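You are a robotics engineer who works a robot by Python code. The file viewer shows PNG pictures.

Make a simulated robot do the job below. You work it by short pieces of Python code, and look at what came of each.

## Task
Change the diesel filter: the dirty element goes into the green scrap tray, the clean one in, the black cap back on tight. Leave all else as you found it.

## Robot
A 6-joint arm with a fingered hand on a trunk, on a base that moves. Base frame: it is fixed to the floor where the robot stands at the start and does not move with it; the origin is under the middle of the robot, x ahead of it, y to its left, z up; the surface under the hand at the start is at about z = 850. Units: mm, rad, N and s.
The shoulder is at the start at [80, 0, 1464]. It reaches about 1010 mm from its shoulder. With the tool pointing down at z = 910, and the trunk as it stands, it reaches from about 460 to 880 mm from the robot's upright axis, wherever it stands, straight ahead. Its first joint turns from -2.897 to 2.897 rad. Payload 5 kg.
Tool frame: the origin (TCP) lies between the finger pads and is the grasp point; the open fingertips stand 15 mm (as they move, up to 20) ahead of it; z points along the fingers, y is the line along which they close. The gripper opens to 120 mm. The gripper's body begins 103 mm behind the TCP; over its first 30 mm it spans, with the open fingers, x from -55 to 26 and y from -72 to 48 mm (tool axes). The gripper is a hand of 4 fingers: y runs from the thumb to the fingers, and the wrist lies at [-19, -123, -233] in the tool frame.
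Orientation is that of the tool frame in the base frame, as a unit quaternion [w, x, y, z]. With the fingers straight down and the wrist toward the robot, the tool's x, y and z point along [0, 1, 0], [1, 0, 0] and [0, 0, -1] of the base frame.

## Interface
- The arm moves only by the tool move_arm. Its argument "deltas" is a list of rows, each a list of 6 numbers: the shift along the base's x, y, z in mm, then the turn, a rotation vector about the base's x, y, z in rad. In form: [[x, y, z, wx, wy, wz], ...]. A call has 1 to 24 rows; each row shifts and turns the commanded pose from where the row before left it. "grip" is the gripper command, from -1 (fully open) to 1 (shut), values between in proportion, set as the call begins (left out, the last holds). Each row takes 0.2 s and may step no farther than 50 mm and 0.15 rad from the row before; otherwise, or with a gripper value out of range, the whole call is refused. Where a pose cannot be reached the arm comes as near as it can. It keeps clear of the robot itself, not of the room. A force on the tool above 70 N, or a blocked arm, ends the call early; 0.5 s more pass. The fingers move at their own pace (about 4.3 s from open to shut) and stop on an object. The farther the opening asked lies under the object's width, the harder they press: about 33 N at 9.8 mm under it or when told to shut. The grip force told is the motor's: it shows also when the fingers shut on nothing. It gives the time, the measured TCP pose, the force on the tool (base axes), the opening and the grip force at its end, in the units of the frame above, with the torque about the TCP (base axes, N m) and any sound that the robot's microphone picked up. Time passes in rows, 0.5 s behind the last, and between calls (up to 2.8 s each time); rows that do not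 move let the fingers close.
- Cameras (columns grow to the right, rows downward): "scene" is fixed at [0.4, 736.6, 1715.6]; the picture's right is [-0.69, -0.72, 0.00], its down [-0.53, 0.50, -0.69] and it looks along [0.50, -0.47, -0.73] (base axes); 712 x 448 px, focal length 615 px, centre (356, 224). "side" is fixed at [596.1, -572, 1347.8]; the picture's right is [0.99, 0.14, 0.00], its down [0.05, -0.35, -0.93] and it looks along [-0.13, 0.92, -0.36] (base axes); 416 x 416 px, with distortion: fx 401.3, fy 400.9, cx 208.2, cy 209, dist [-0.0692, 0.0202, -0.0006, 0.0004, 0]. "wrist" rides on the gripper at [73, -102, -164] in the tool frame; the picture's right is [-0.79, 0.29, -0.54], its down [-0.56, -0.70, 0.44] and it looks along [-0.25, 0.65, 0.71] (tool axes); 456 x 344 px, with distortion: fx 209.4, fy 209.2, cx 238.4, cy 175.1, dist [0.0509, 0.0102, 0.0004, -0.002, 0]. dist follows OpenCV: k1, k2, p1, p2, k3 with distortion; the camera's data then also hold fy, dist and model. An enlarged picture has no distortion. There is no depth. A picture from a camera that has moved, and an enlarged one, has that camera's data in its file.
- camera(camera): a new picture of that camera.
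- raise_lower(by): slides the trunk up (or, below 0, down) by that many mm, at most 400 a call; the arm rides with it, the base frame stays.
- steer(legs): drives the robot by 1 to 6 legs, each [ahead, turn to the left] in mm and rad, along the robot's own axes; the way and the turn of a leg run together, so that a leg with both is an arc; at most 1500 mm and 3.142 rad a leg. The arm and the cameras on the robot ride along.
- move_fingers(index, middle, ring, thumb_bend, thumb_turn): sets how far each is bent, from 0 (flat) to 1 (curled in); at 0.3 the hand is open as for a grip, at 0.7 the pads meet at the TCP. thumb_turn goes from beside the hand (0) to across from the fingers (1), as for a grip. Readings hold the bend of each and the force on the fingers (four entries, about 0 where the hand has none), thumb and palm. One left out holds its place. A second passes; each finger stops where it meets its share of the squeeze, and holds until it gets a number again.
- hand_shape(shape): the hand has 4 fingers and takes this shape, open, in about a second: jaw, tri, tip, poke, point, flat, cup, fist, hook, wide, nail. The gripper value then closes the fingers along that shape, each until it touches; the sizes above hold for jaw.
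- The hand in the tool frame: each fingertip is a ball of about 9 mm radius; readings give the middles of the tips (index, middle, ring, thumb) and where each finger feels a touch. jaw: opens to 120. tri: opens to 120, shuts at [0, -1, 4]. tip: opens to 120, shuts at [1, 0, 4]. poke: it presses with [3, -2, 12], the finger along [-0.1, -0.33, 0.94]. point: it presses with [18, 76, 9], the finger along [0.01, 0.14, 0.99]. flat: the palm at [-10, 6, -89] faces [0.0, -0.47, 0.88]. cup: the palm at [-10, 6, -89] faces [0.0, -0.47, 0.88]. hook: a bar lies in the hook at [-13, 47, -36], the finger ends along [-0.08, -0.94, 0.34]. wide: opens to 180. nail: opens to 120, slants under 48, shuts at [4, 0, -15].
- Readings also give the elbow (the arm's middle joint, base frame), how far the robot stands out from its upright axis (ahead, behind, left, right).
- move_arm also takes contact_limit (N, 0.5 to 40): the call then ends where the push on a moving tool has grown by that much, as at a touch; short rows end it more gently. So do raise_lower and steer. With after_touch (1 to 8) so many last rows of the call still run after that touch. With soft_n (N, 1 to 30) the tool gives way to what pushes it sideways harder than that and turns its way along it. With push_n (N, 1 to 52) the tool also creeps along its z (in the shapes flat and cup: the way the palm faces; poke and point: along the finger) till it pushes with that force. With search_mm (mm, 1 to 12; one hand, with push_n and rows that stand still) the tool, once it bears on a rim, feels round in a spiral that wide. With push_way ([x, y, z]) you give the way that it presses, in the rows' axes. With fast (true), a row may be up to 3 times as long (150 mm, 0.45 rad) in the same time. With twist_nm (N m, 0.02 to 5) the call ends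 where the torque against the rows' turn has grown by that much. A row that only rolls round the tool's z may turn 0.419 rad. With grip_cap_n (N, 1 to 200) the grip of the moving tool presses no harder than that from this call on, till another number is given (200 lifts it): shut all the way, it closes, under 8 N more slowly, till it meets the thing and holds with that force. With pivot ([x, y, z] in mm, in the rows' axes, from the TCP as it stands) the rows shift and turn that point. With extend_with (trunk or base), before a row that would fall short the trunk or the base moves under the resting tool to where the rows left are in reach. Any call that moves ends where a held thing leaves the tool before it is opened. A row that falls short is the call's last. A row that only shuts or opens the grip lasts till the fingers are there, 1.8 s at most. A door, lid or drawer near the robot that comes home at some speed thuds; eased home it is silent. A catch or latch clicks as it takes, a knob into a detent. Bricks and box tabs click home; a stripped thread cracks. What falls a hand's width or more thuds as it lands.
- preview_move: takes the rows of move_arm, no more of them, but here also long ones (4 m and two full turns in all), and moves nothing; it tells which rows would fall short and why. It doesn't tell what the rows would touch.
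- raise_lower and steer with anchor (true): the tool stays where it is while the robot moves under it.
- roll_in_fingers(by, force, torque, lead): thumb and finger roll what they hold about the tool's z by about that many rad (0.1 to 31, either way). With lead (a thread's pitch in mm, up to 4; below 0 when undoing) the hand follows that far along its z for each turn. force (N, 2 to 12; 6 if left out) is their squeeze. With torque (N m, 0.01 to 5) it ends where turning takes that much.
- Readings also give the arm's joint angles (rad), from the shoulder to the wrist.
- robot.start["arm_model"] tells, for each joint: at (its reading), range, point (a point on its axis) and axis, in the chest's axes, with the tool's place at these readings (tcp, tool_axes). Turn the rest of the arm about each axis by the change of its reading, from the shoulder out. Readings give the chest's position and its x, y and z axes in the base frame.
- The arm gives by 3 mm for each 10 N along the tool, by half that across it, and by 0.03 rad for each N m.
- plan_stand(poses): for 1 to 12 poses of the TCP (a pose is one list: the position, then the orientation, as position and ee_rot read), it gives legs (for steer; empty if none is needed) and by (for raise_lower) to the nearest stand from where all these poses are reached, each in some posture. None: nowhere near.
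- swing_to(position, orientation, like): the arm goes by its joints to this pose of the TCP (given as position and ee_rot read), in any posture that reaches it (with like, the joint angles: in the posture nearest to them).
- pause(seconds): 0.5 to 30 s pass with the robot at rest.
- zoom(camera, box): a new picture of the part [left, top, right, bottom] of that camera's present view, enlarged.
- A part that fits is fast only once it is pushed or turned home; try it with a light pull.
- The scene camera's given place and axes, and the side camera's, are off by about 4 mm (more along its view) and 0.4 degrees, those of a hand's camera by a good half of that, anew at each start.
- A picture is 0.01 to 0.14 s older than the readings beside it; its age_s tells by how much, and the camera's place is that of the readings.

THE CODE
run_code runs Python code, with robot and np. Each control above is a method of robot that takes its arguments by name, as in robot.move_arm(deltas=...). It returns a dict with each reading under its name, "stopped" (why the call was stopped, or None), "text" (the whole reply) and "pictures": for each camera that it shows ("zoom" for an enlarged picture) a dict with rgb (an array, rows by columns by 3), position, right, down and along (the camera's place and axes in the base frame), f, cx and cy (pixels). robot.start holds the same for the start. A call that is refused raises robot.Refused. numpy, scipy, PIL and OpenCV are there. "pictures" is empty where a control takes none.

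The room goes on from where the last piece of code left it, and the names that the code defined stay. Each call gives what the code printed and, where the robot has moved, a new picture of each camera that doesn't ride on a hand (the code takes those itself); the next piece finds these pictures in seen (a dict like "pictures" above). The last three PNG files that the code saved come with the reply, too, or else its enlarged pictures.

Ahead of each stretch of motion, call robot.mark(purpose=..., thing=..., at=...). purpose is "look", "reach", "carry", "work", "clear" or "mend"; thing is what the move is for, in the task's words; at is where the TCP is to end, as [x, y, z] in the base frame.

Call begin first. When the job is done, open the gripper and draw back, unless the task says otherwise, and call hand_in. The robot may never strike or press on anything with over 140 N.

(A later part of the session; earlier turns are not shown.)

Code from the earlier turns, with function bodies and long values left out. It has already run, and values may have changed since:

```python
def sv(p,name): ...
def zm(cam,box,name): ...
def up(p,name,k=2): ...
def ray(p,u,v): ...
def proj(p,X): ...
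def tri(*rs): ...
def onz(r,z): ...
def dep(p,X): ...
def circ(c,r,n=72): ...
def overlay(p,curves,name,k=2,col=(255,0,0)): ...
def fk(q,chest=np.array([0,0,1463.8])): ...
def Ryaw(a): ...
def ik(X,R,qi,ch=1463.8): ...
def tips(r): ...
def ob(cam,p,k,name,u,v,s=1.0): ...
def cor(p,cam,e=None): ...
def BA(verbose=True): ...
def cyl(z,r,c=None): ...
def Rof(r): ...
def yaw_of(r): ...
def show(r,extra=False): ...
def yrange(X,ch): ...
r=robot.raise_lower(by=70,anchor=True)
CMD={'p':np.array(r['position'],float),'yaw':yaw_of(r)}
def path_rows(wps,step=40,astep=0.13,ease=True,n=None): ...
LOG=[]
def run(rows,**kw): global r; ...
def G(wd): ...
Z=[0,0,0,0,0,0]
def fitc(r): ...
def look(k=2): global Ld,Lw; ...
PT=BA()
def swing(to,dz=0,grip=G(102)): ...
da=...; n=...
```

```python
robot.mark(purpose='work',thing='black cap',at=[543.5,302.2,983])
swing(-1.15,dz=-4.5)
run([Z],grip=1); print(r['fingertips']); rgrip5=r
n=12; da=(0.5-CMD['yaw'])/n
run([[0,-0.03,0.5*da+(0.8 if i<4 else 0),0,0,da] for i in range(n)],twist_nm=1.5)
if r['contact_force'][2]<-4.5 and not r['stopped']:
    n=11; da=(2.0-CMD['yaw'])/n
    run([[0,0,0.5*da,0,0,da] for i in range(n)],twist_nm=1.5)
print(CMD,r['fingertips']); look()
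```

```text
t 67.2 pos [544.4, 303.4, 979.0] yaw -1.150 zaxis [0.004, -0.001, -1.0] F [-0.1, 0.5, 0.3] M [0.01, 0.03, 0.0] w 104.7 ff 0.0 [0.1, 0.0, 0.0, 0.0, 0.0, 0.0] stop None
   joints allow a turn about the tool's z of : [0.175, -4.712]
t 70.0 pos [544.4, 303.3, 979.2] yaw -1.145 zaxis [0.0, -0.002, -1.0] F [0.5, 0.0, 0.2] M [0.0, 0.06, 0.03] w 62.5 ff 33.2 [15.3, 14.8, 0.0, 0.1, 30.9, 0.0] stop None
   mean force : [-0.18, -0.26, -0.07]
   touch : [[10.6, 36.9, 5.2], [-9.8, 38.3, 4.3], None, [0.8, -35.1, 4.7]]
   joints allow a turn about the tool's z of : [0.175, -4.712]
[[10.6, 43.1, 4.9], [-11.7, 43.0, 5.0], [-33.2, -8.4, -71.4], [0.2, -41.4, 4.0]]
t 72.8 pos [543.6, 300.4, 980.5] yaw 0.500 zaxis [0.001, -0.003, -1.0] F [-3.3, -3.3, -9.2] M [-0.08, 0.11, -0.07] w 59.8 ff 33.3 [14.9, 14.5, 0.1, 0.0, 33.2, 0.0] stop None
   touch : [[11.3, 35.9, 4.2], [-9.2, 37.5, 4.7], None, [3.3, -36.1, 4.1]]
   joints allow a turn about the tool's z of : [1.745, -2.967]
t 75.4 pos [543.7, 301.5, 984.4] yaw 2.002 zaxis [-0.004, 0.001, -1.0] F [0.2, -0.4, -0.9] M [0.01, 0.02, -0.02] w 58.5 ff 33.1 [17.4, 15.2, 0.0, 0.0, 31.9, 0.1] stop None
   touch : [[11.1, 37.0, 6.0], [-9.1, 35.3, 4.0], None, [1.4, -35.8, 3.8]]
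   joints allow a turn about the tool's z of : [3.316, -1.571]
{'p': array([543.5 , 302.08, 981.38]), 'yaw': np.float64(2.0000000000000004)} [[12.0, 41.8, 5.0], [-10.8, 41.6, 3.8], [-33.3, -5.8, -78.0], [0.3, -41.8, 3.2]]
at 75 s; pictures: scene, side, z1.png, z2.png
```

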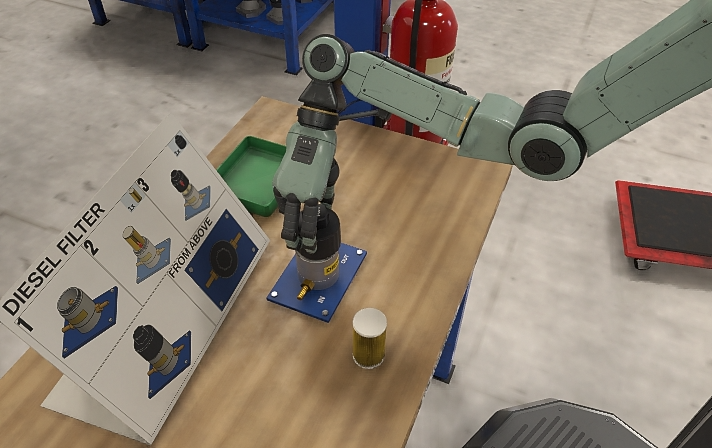

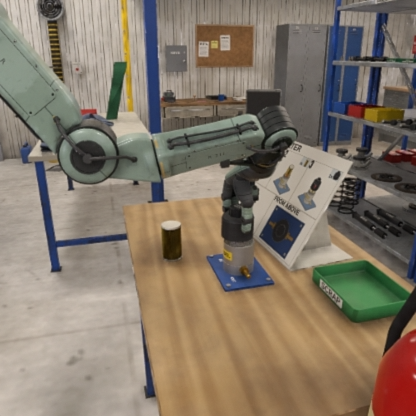

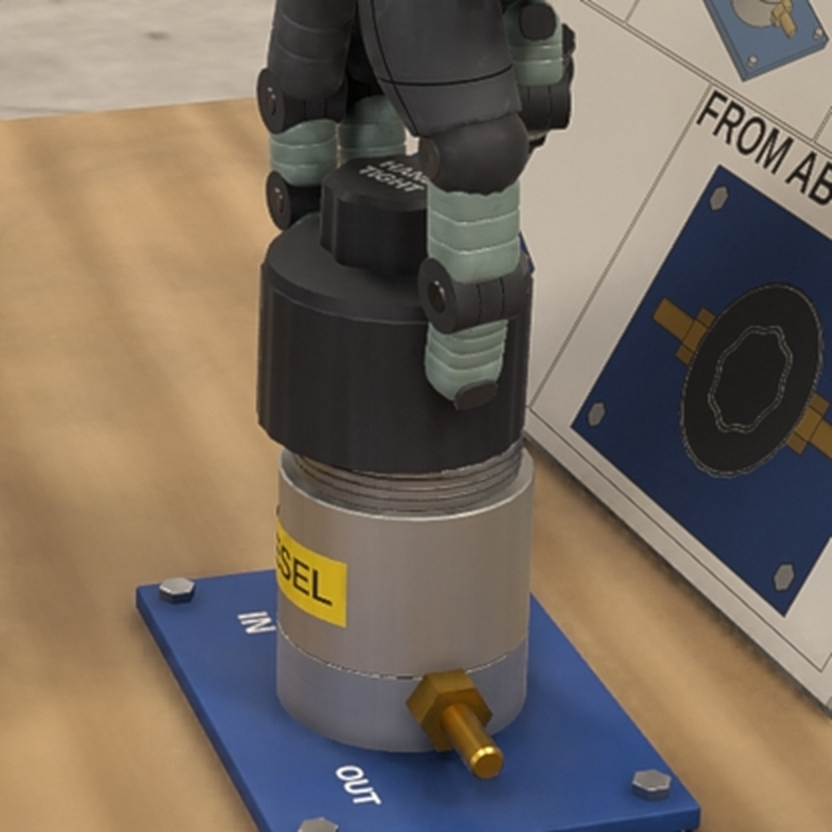

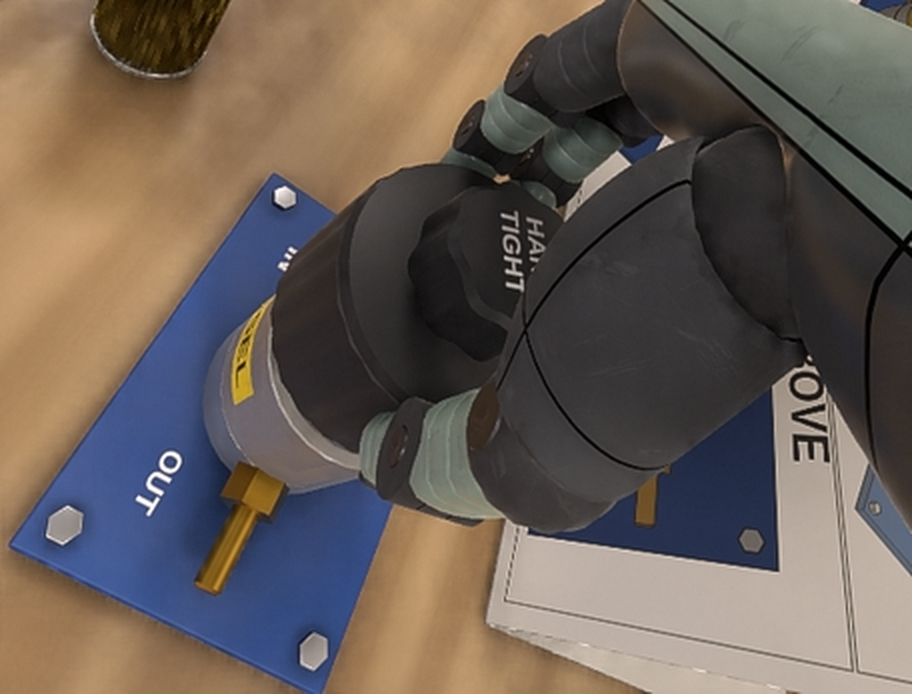

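```python
CAPXY=np.array([555.,125.])
robot.mark(purpose='carry',thing='black cap',at=[555,125,888])
run([[1.5,0.5,4,0,0,0],[1,0.3,8,0,0,0],[0,0,12,0,0,0],[0,0,14,0,0,0],[0,0,12,0,0,0]])
look(); Ls=zm('scene',[265,180,370,305],'z3.png')
```

```text
t 77.0 pos [545.6, 302.9, 1034.7] yaw 2.000 zaxis [-0.002, -0.0, -1.0] F [0.2, 0.5, -0.3] M [0.0, -0.01, 0.0] w 58.5 ff 33.0 [17.7, 14.9, 0.0, 0.0, 32.1, 0.1] stop None
   touch : [[11.1, 37.6, 4.8], [-8.9, 36.1, 3.6], None, [0.8, -35.9, 4.1]]
   joints allow a turn about the tool's z of : [2.967, -0.349]
at 77 s; pictures: scene, side, z1.png, z2.png, z3.png
```

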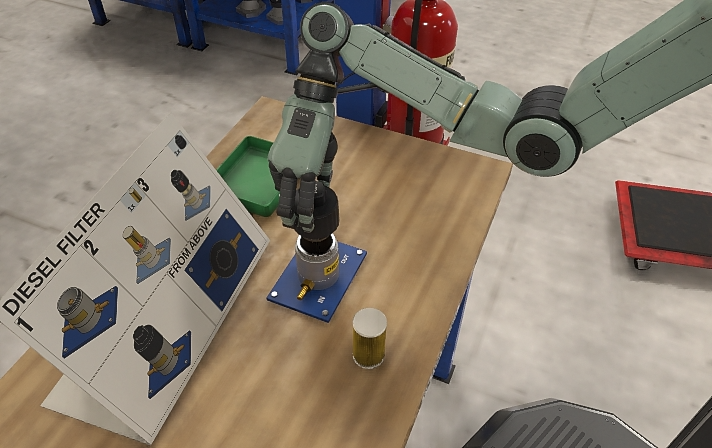

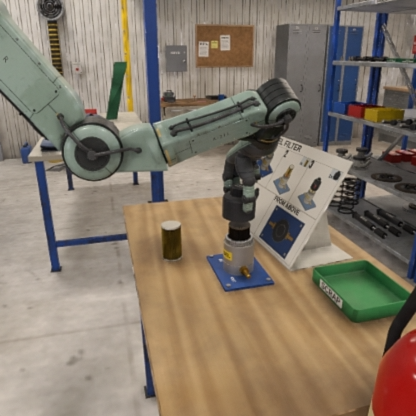

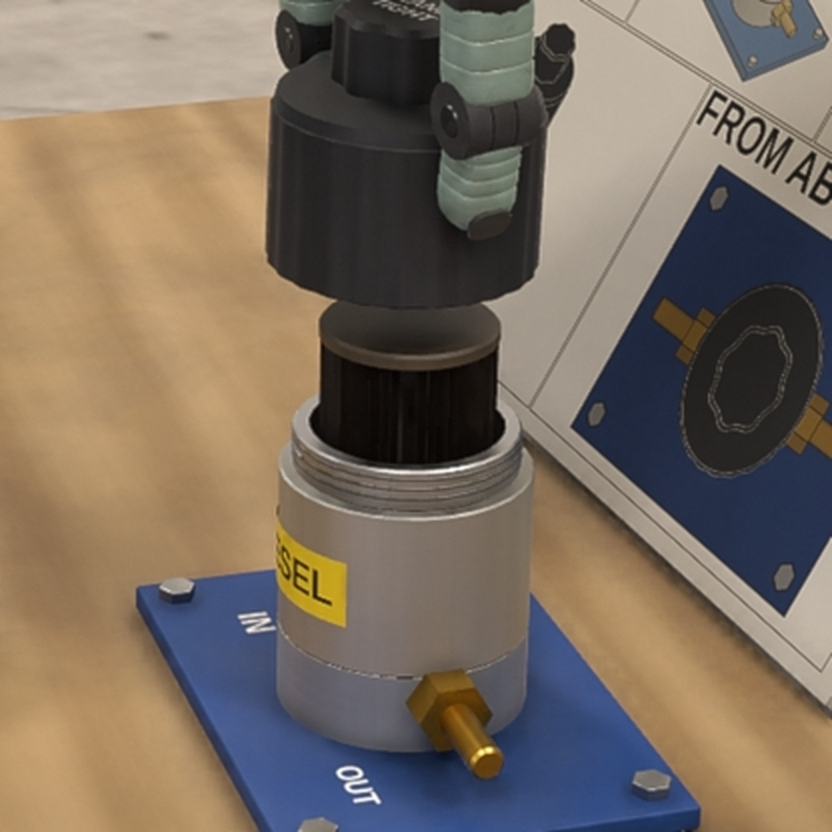

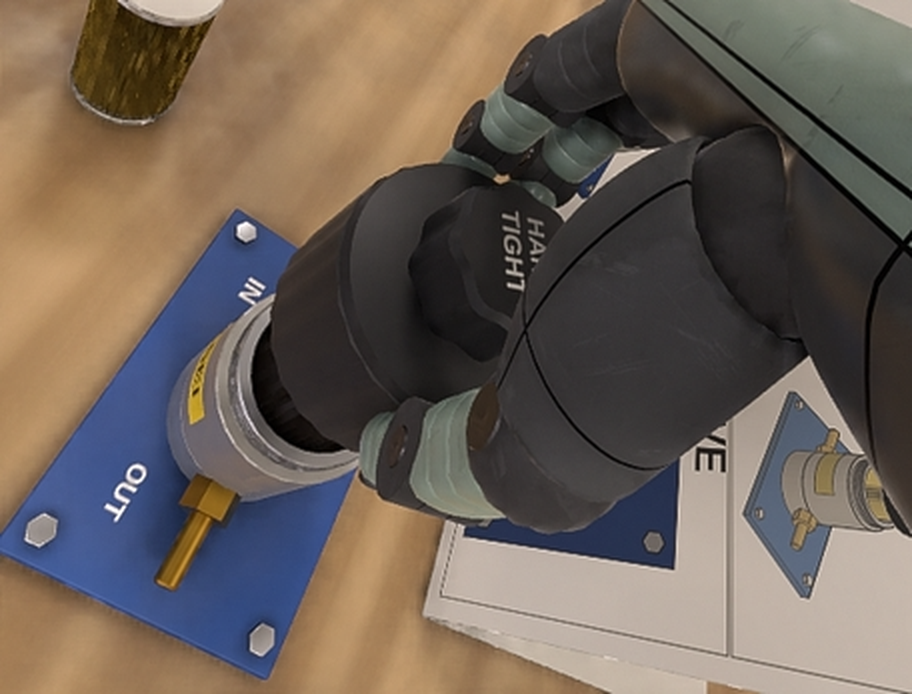

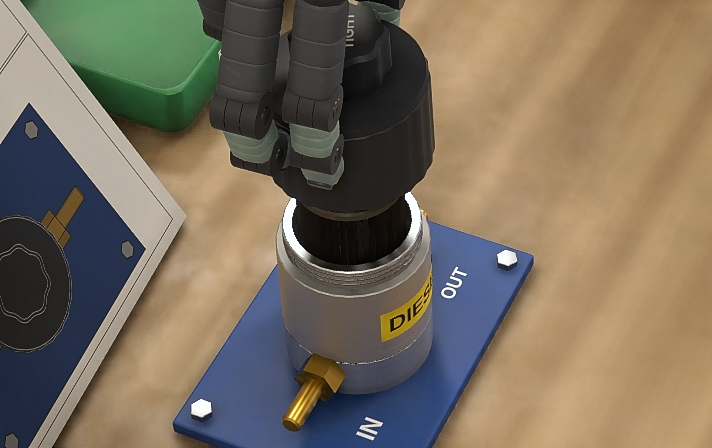

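```python
def run(rows,**kw):
    global r
    start=np.r_[CMD['p'],CMD['yaw']]
    r=robot.move_arm(deltas=rows,**kw); LOG.append(r)
    A=np.array(rows,float)[:,[0,1,2,5]]; cum=start+np.r_[np.zeros((1,4)),np.cumsum(A,0)]
    end=cum[-1]
    if r['stopped']:
        u=np.linspace(0,len(A),len(A)*50+1); pts=np.stack([np.interp(u,np.arange(len(cum)),cum[:,i]) for i in range(4)],1)
        dy=(pts[:,3]-yaw_of(r)+np.pi)%(2*np.pi)-np.pi
        end=pts[np.argmin(np.sum((pts[:,:3]-r['position'])**2,1)+(300*dy)**2)]
    CMD['p']=end[:3].copy(); CMD['yaw']=float(end[3])
    if 'push_n' in kw: CMD['p'][2]=r['position'][2]
    if 'soft_n' in kw or 'search_mm' in kw: CMD['p']=np.array(r['position'],float)
    show(r)
    for k in r:
        if k not in robot.start and k!='pictures' and not k.startswith('joints allow') and not k.startswith('stopped in'): print('  ',k,':',r[k])
    return r
robot.mark(purpose='carry',thing='black cap',at=[555,125,888])
rows=path_rows([[549,225,1030,1.7],[554,140,975,1.25],[555,125,925,1.02],[555,125,900,1.0]],step=32)
print(robot.preview_move(deltas=rows)['text'])
run(rows)
run([[0,0,-3,0,0,0]]*2+[[0,0,-2,0,0,0]]*7,contact_limit=3)
print(CMD); Lc=zm('side',[185,225,295,335],'z1.png'); up(Lc,'z1.png')
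```

```text
every row is in reach
fingertips at the last pose, as now bent (base frame): [[568.0, 168.0, 899.0], [586.0, 154.0, 900.0], [580.0, 104.0, 982.0], [532.0, 90.0, 900.0]]
t 79.5 pos [553.8, 125.3, 904.9] yaw 1.001 zaxis [-0.008, 0.0, -1.0] F [0.5, 0.5, -1.2] M [0.01, -0.02, 0.0] w 58.5 ff 33.0 [18.1, 14.5, 0.0, 0.0, 32.1, 0.0] stop None
   touch : [[10.7, 36.9, 5.0], [-9.3, 36.1, 3.8], None, [1.9, -35.8, 3.5]]
t 81.6 pos [554.9, 126.0, 889.6] yaw 1.005 zaxis [-0.002, -0.001, -1.0] F [0.1, 0.2, -0.1] M [0.02, -0.06, 0.03] w 58.5 ff 32.6 [18.2, 14.6, 0.1, 0.0, 32.0, 0.0] stop stopped in row 8: the force on the tool changed by as much as was asked; the commanded pose now lies on the row's line, as far along as the tool got
   touch : [[10.7, 37.1, 4.4], [-9.4, 36.0, 4.3], None, [2.0, -34.8, 4.1]]
{'p': array([555. , 125. , 889.6]), 'yaw': 1.0}
at 82 s; pictures: scene, side, z1.png
```

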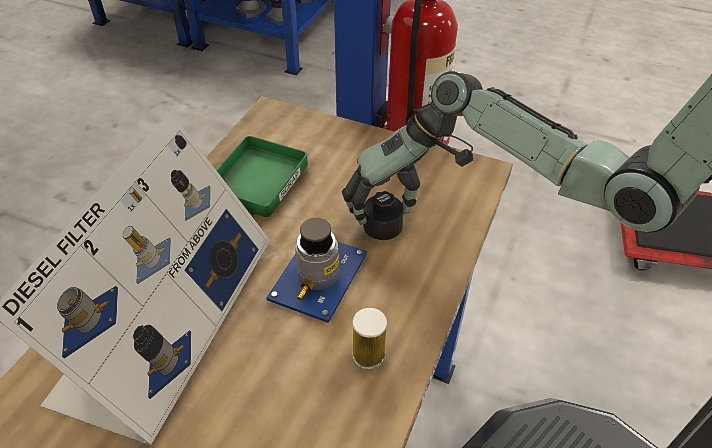

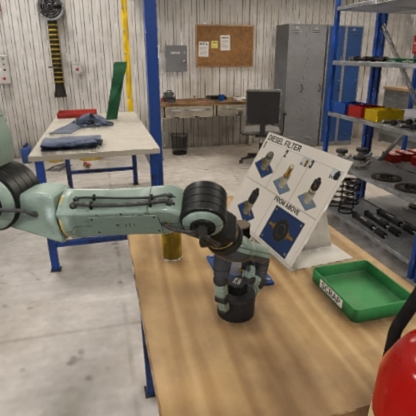

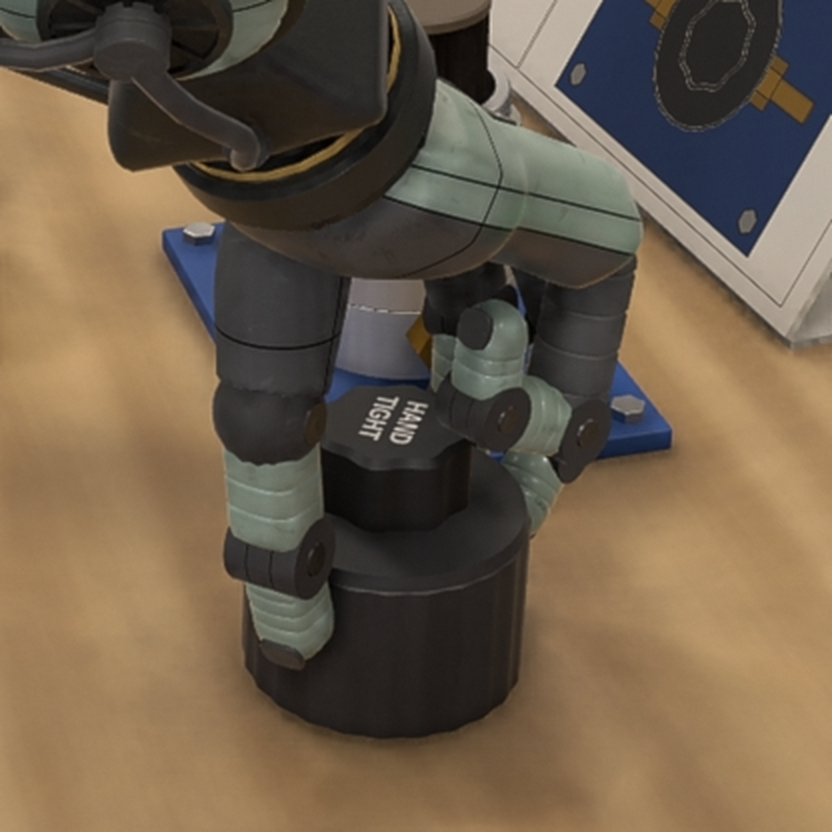

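```python
Ds=zm('scene',[280,205,355,285],'z1.png'); Ld_dirty=Ld
H=np.array([543.7,302.4])
cv=[cyl(975,25.5),cyl(946,28.5),cyl(946,33),cyl(933,37)]
overlay(cor(Ds,'scene'),cv,'z1.png'); overlay(cor(Ld_dirty,'side'),cv,'z2.png')
```

```text
at 82 s; pictures: z1.png, z2.png
```

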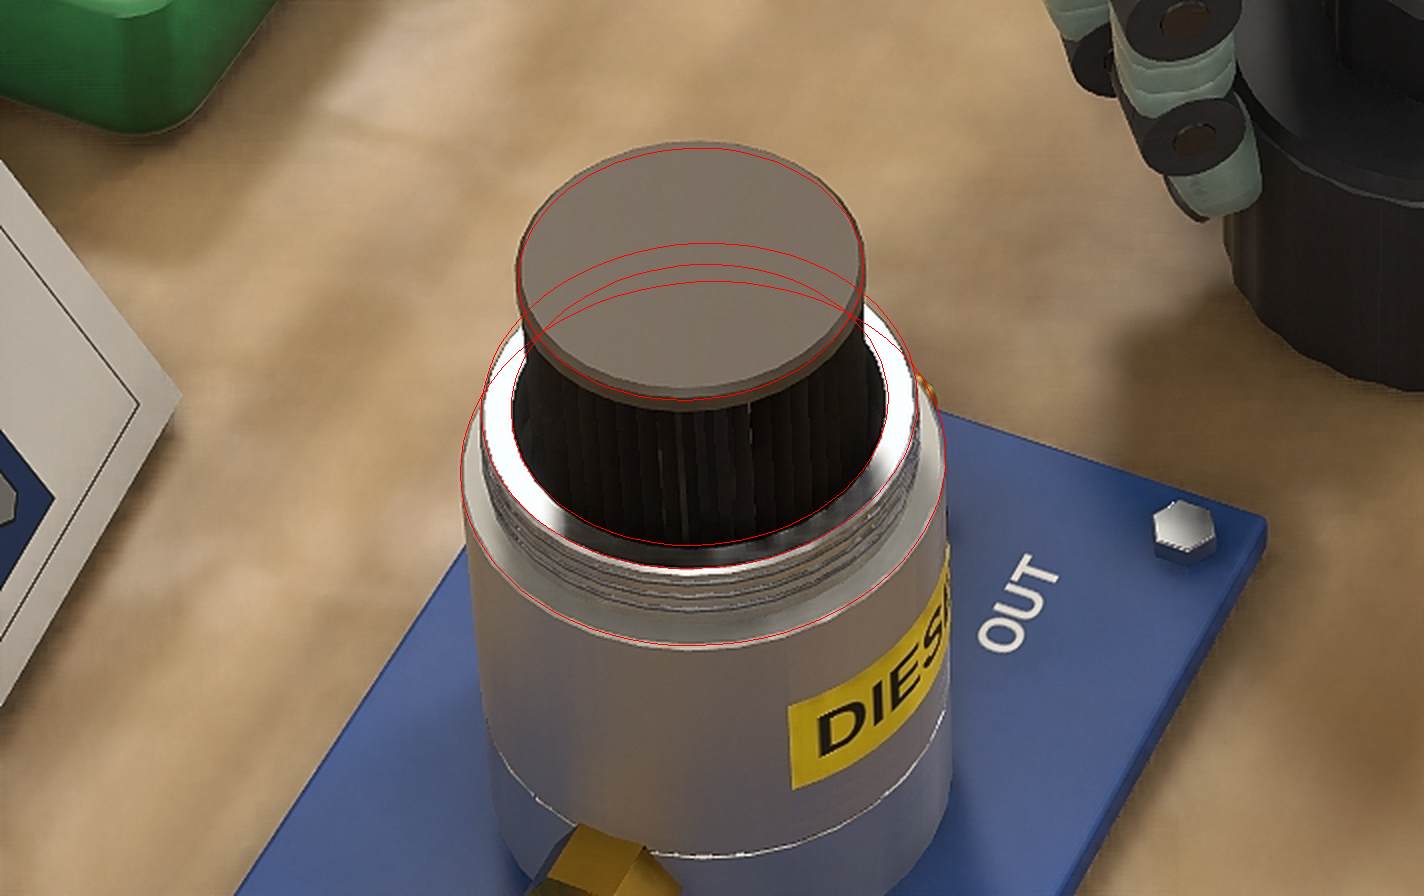

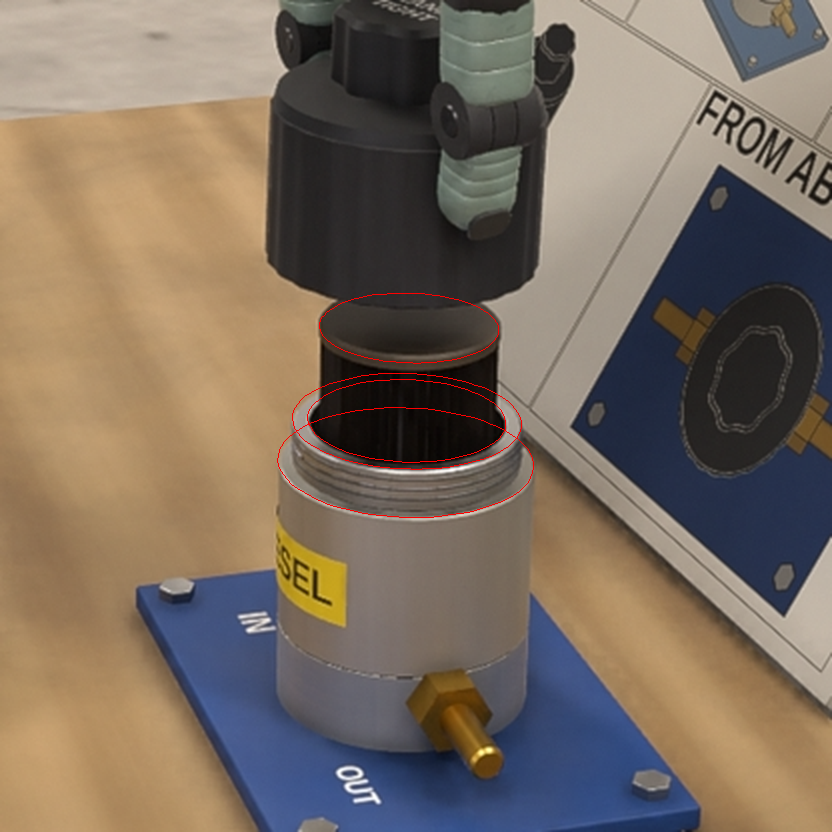

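```python
capset=r
robot.mark(purpose='clear',thing='black cap',at=[555,125,955])
run([Z],grip=G(96))
robot.mark(purpose='reach',thing='dirty element',at=[543.7,302.4,966])
rows=path_rows([[555,125,950,1.0],[552,175,1008,0.85],[544,290,1010,0.55],[*H,992,0.5],[*H,966,0.5]],step=28)
print(robot.preview_move(deltas=rows)['text'])
run(rows,grip=G(90)); print(r['fingertips']); look()
```

```text
t 83.5 pos [555.0, 125.9, 889.3] yaw 1.005 zaxis [-0.004, -0.001, -1.0] F [0.3, 0.5, 0.3] M [0.02, -0.01, -0.01] w 94.6 ff 0.1 [0.1, 0.0, 0.1, 0.1, 0.1, 0.0] stop None
   mean force : [0.05, 0.06, 0.24]
every row is in reach
fingertips at the last pose, as now bent (base frame): [[588.0, 340.0, 961.0], [599.0, 321.0, 961.0], [553.0, 270.0, 1031.0], [493.0, 275.0, 963.0]]
t 86.4 pos [543.5, 300.8, 966.2] yaw 0.502 zaxis [-0.0, -0.004, -1.0] F [0.4, -0.6, 0.6] M [-0.01, -0.01, 0.0] w 88.5 ff 0.0 [0.0, 0.1, 0.0, 0.0, 0.0, 0.1] stop None
[[10.7, 54.3, 5.0], [-12.1, 54.0, 4.6], [-33.5, -8.3, -65.6], [-0.3, -55.2, 2.8]]
at 86 s; pictures: scene, side, z1.png, z2.png
```

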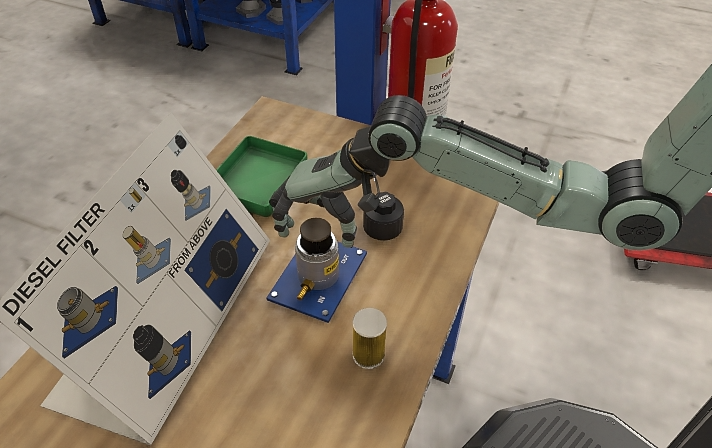

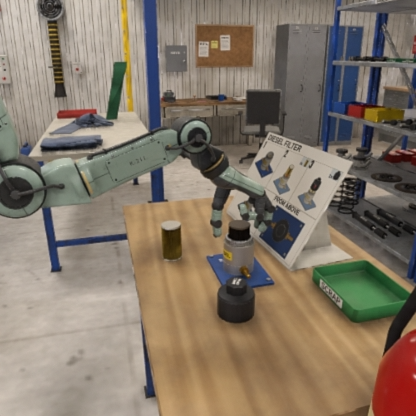

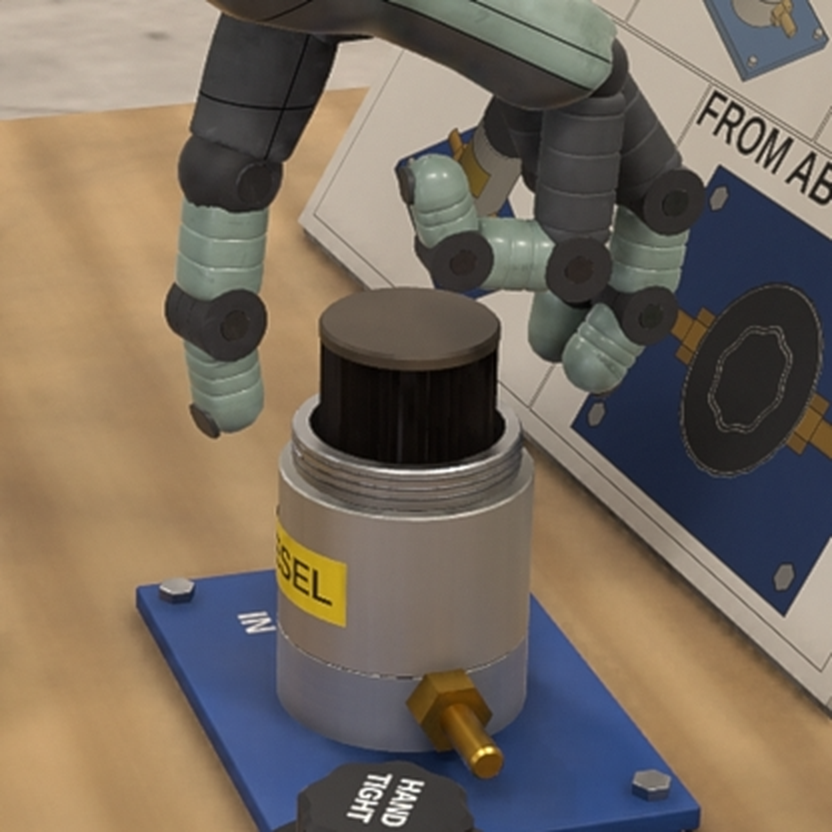

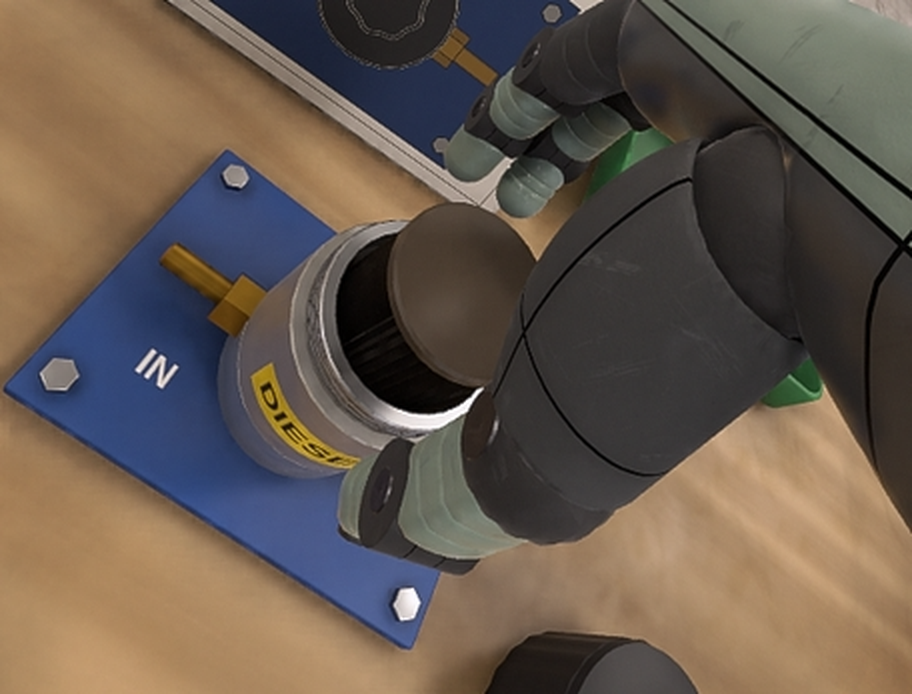

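```python
Ld_dirty=Ld; Lw_dirty=Lw
run([[0,1.2,0,0,0,0]]+[Z]*8,grip=1,grip_cap_n=22); print(r['fingertips'],fitc(r)); rd_grip=r
if r['finger_force']>15:
    robot.mark(purpose='carry',thing='dirty element',at=[800,215,938])
    run([[0,0,2,0,0,0]]*2+[[0,0,4,0,0,0]]*4,contact_limit=30); print(r['fingertips'])
look()
```

```text
t 88.6 pos [543.8, 302.5, 964.3] yaw 0.502 zaxis [-0.0, -0.004, -1.0] F [0.3, -0.3, 0.5] M [0.06, 0.03, -0.01] w 43.8 ff 21.6 [9.7, 9.0, 0.0, 0.1, 18.2, 0.0] stop None
   mean force : [0.08, 0.04, 0.03]
   touch : [[9.7, 24.1, 5.2], [-8.8, 23.8, 4.2], None, [0.4, -24.7, 3.3]]
[[11.4, 29.3, 4.9], [-12.3, 29.9, 4.8], [-33.6, -8.0, -68.5], [-0.3, -32.1, 3.5]] [544.28 301.37  32.  ]
t 90.1 pos [543.0, 304.0, 986.1] yaw 0.502 zaxis [0.001, -0.003, -1.0] F [0.5, -0.1, -0.7] M [-0.05, -0.04, -0.01] w 40.4 ff 22.2 [10.8, 10.8, 0.0, 0.1, 20.6, 0.0] stop None
   touch : [[9.4, 22.3, 4.9], [-9.9, 23.3, 5.3], None, [1.0, -26.2, 2.7]]
[[10.9, 29.0, 5.6], [-11.0, 29.1, 4.3], [-32.6, -5.3, -76.6], [0.3, -33.2, 4.0]]
at 90 s; pictures: scene, side, z1.png, z2.png
```

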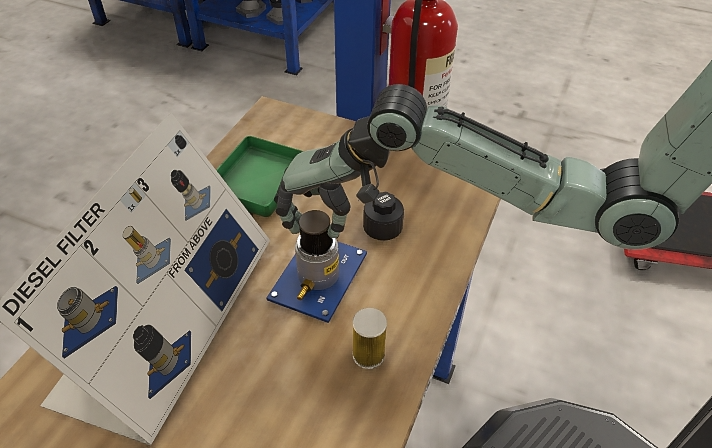

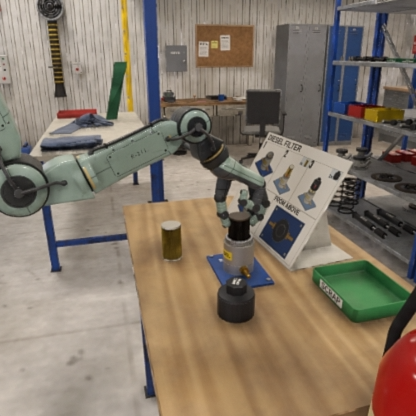

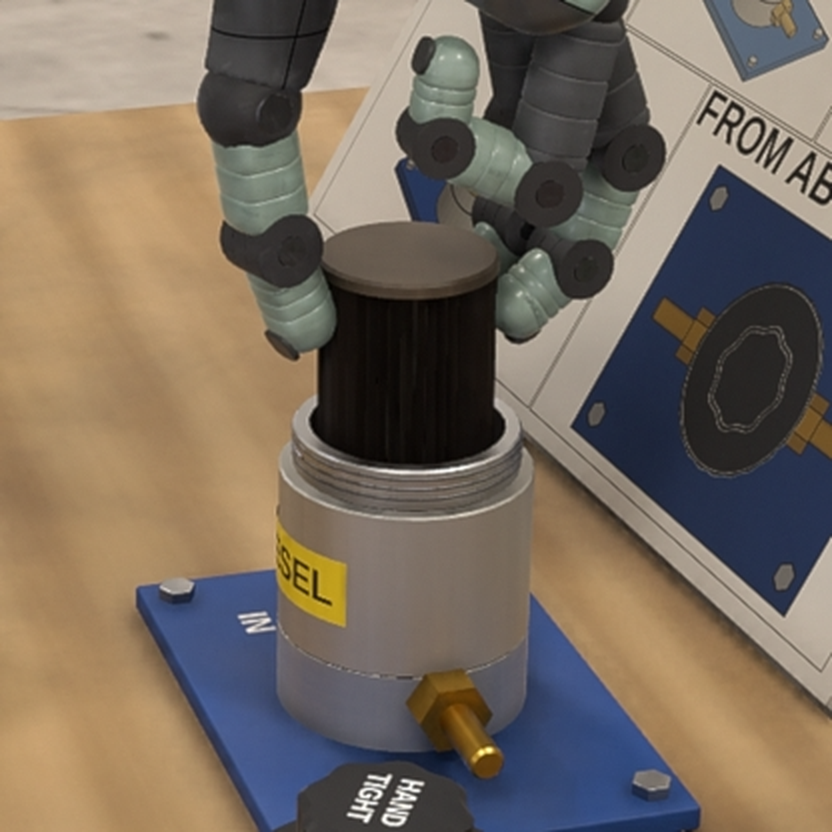

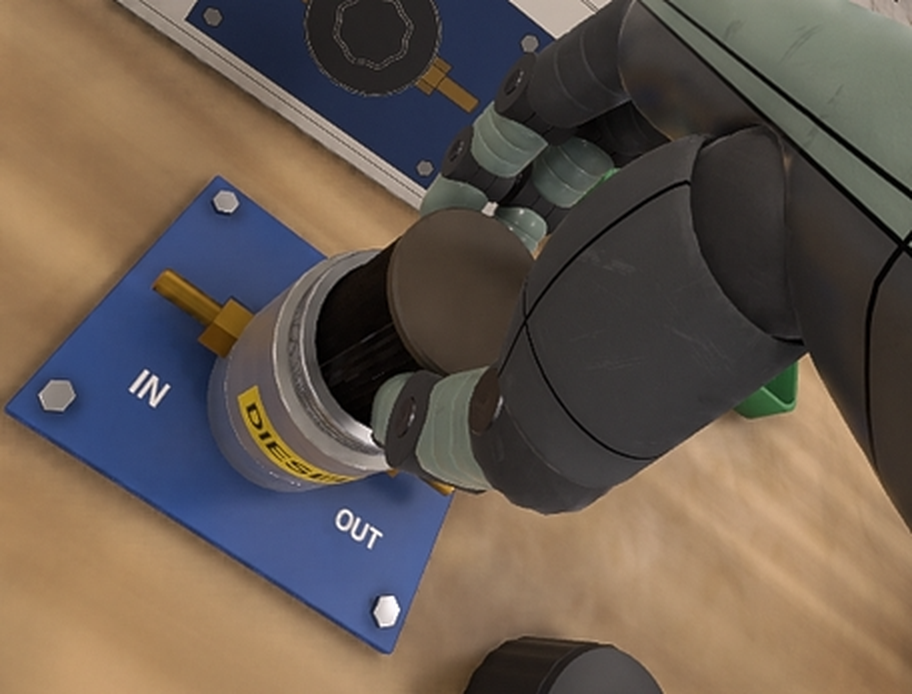

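```python
robot.mark(purpose='carry',thing='dirty element',at=[806,214,937])
run([[0,-0.6,8,0,0,0],[0,-0.4,14,0,0,0],[0,0,16,0,0,0],[0,0,16,0,0,0],[0,0,12,0,0,0]])
Ld=zm('side',[190,170,290,280],'z1.png'); up(Ld,'z1.png'); Ls=zm('scene',[265,180,370,305],'z2.png')
rows=path_rows([[640,268,1054,0.42],[770,224,1020,0.28],[805,214.5,985,0.25],[806,214,952,0.25]],step=32)
print(robot.preview_move(deltas=rows+[[0,0,-20,0,0,0]])['text'])
```

```text
t 91.5 pos [542.0, 301.7, 1052.6] yaw 0.502 zaxis [-0.0, -0.004, -1.0] F [0.0, 0.1, -0.2] M [0.02, 0.0, 0.0] w 39.8 ff 21.7 [10.9, 10.7, 0.0, 0.0, 20.5, 0.0] stop None
   touch : [[9.9, 23.2, 6.0], [-9.3, 23.9, 5.0], None, [0.5, -26.6, 4.2]]
every row is in reach
fingertips at the last pose, as now bent (base frame): [[831.0, 232.0, 927.0], [837.0, 211.0, 927.0], [809.0, 181.0, 1009.0], [774.0, 206.0, 928.0]]
at 91 s; pictures: scene, side, z1.png, z2.png
```

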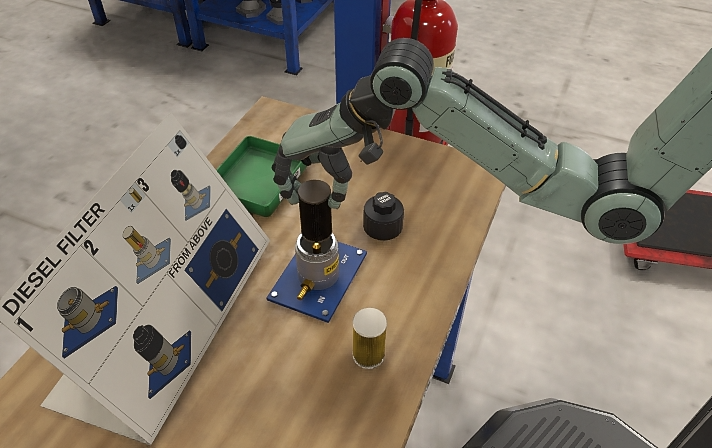

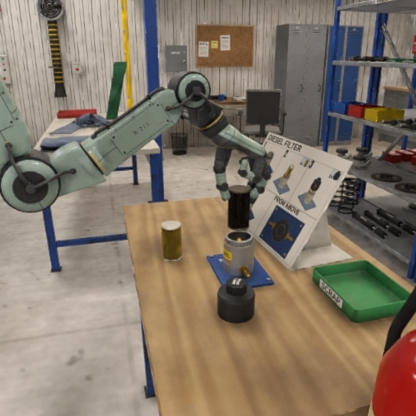

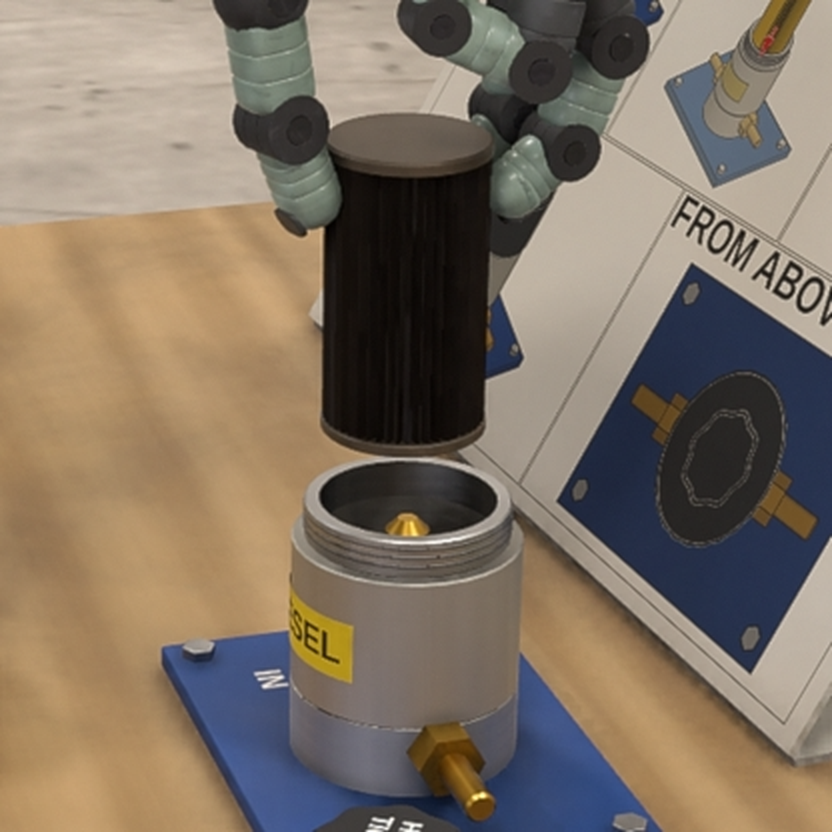

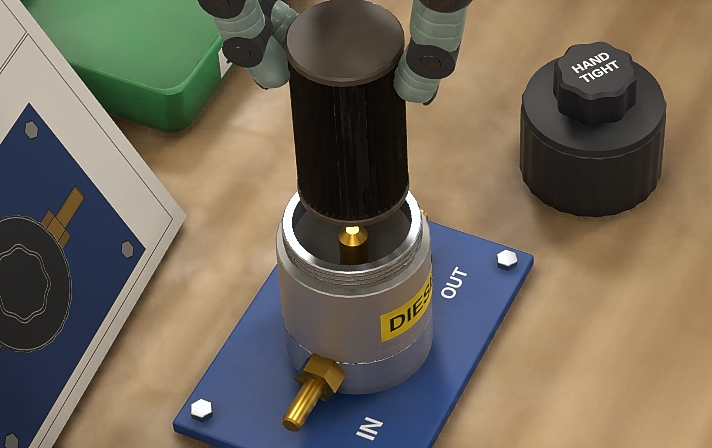

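```python
run(rows)
run([[0,0,-3,0,0,0]]*3+[[0,0,-2,0,0,0]]*8,contact_limit=3)
Lt=zm('side',[296,215,416,335],'z1.png'); up(Lt,'z1.png'); Ls=zm('scene',[205,105,325,225],'z2.png')
Hs=zm('scene',[280,205,355,285],'z3.png')
```

```text
t 94.2 pos [805.6, 216.4, 953.4] yaw 0.251 zaxis [0.0, 0.0, -1.0] F [0.1, 0.0, -1.0] M [0.03, 0.03, 0.01] w 39.8 ff 21.6 [10.9, 10.5, 0.0, 0.0, 20.6, 0.0] stop None
   touch : [[9.9, 22.9, 5.7], [-9.3, 23.6, 4.1], None, [1.4, -25.2, 3.7]]
t 96.5 pos [806.9, 215.7, 937.7] yaw 0.251 zaxis [0.001, 0.002, -1.0] F [0.7, -0.1, 0.9] M [-0.01, 0.01, -0.01] w 39.8 ff 21.9 [11.1, 10.8, 0.0, 0.0, 20.7, 0.0] stop stopped in row 9: the force on the tool changed by as much as was asked; the commanded pose now lies on the row's line, as far along as the tool got
   touch : [[9.9, 22.1, 5.1], [-9.0, 23.1, 4.7], None, [1.4, -24.9, 3.6]]
at 96 s; pictures: scene, side, z1.png, z2.png, z3.png
```

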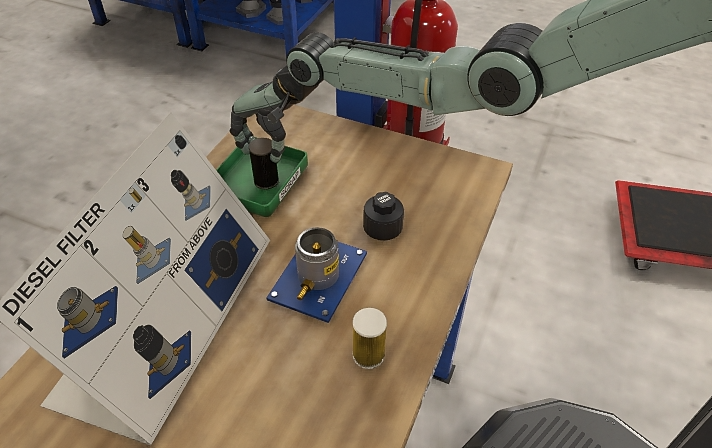

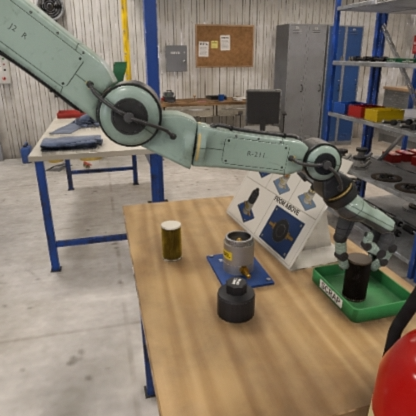

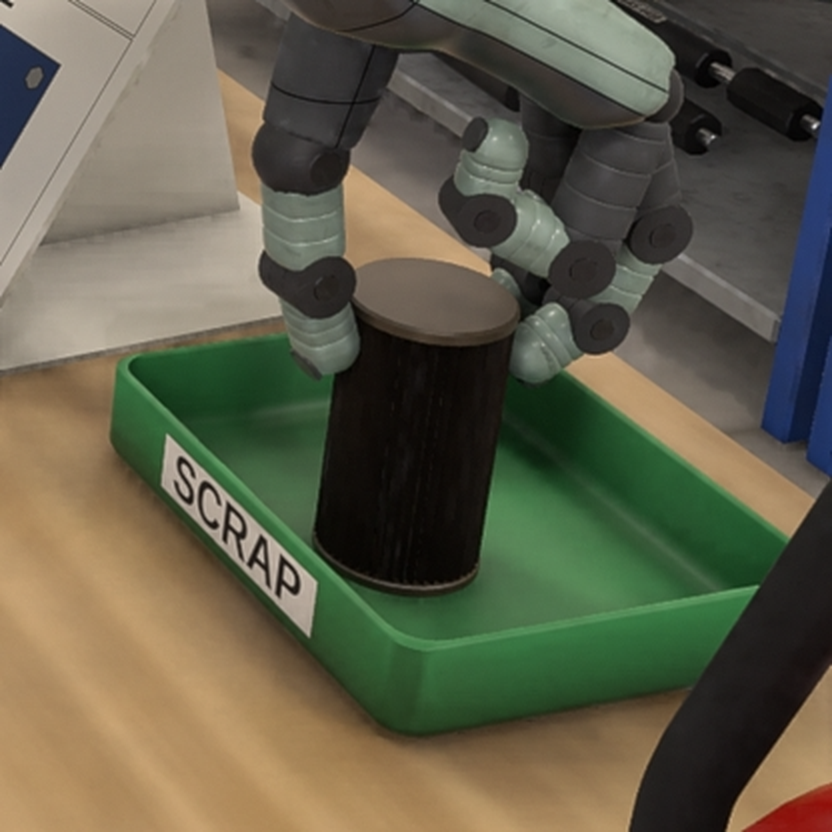

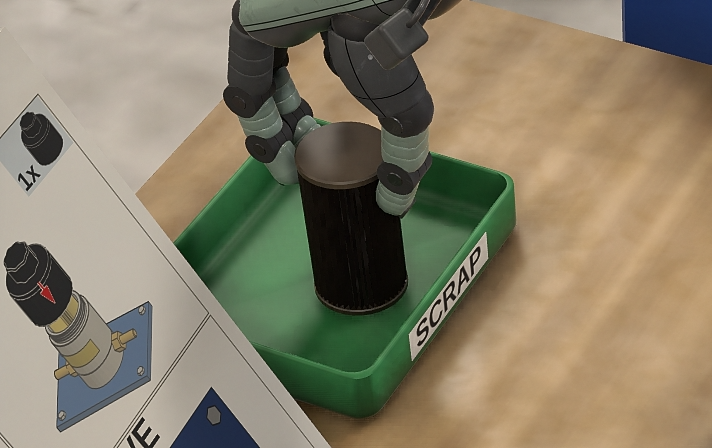

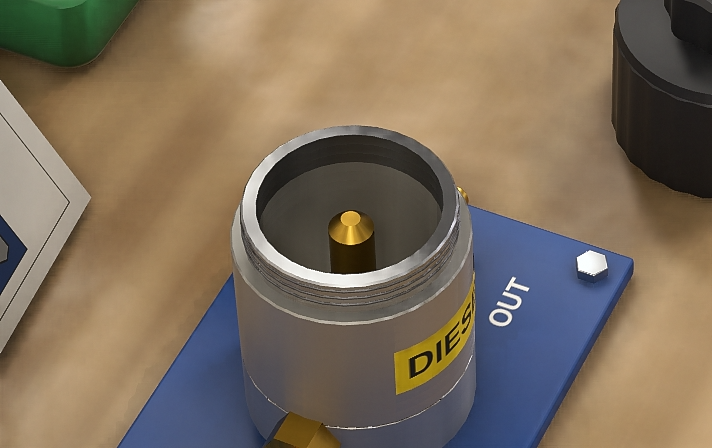

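```python
E=PT['Et'][:2].copy()
robot.mark(purpose='clear',thing='dirty element',at=[806,214,985])
run([Z],grip=G(78))
robot.mark(purpose='reach',thing='clean element',at=[*map(float,E),934.5])
rows=path_rows([[806,214,978,0.25],[760,228,1003,0.28],[420,334,1003,0.56],[*E,972,0.6],[*E,934,0.6]],step=34)
print(len(rows),robot.preview_move(deltas=rows)['text'])
run(rows); print(r['fingertips'],r['joint angles'])
Le=zm('side',[130,190,215,275],'z1.png'); up(Le,'z1.png'); Lw=zm('wrist',[150,130,320,344],'z2.png'); overlay(cor(Lw,'wrist'),[cyl(943.5,26,E),cyl(852,26,E)],'z2.png')
```

```text
t 98.0 pos [806.9, 215.8, 937.3] yaw 0.251 zaxis [0.001, 0.002, -1.0] F [-0.2, -1.3, 0.6] M [-0.05, 0.06, 0.0] w 79.0 ff 0.2 [0.0, 0.1, 0.1, 0.1, 0.0, 0.0] stop None
   mean force : [0.15, -0.08, 0.38]
18 every row is in reach
fingertips at the last pose, as now bent (base frame): [[399.0, 389.0, 929.0], [411.0, 370.0, 929.0], [378.0, 321.0, 1000.0], [325.0, 325.0, 930.0]]
t 102.1 pos [368.2, 352.4, 932.4] yaw 0.597 zaxis [-0.001, -0.002, -1.0] F [0.4, 0.0, 1.8] M [-0.01, 0.0, 0.01] w 79.9 ff 0.0 [0.0, 0.0, 0.0, 0.1, 0.0, 0.0] stop None
[[10.8, 47.3, 4.8], [-11.5, 47.7, 5.3], [-33.7, -8.1, -66.0], [-0.4, -49.2, 3.8]] [-0.935, -0.115, 0.0, 1.918, -0.216, -1.196, 0.354]
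at 102 s; pictures: scene, side, z1.png, z2.png
```

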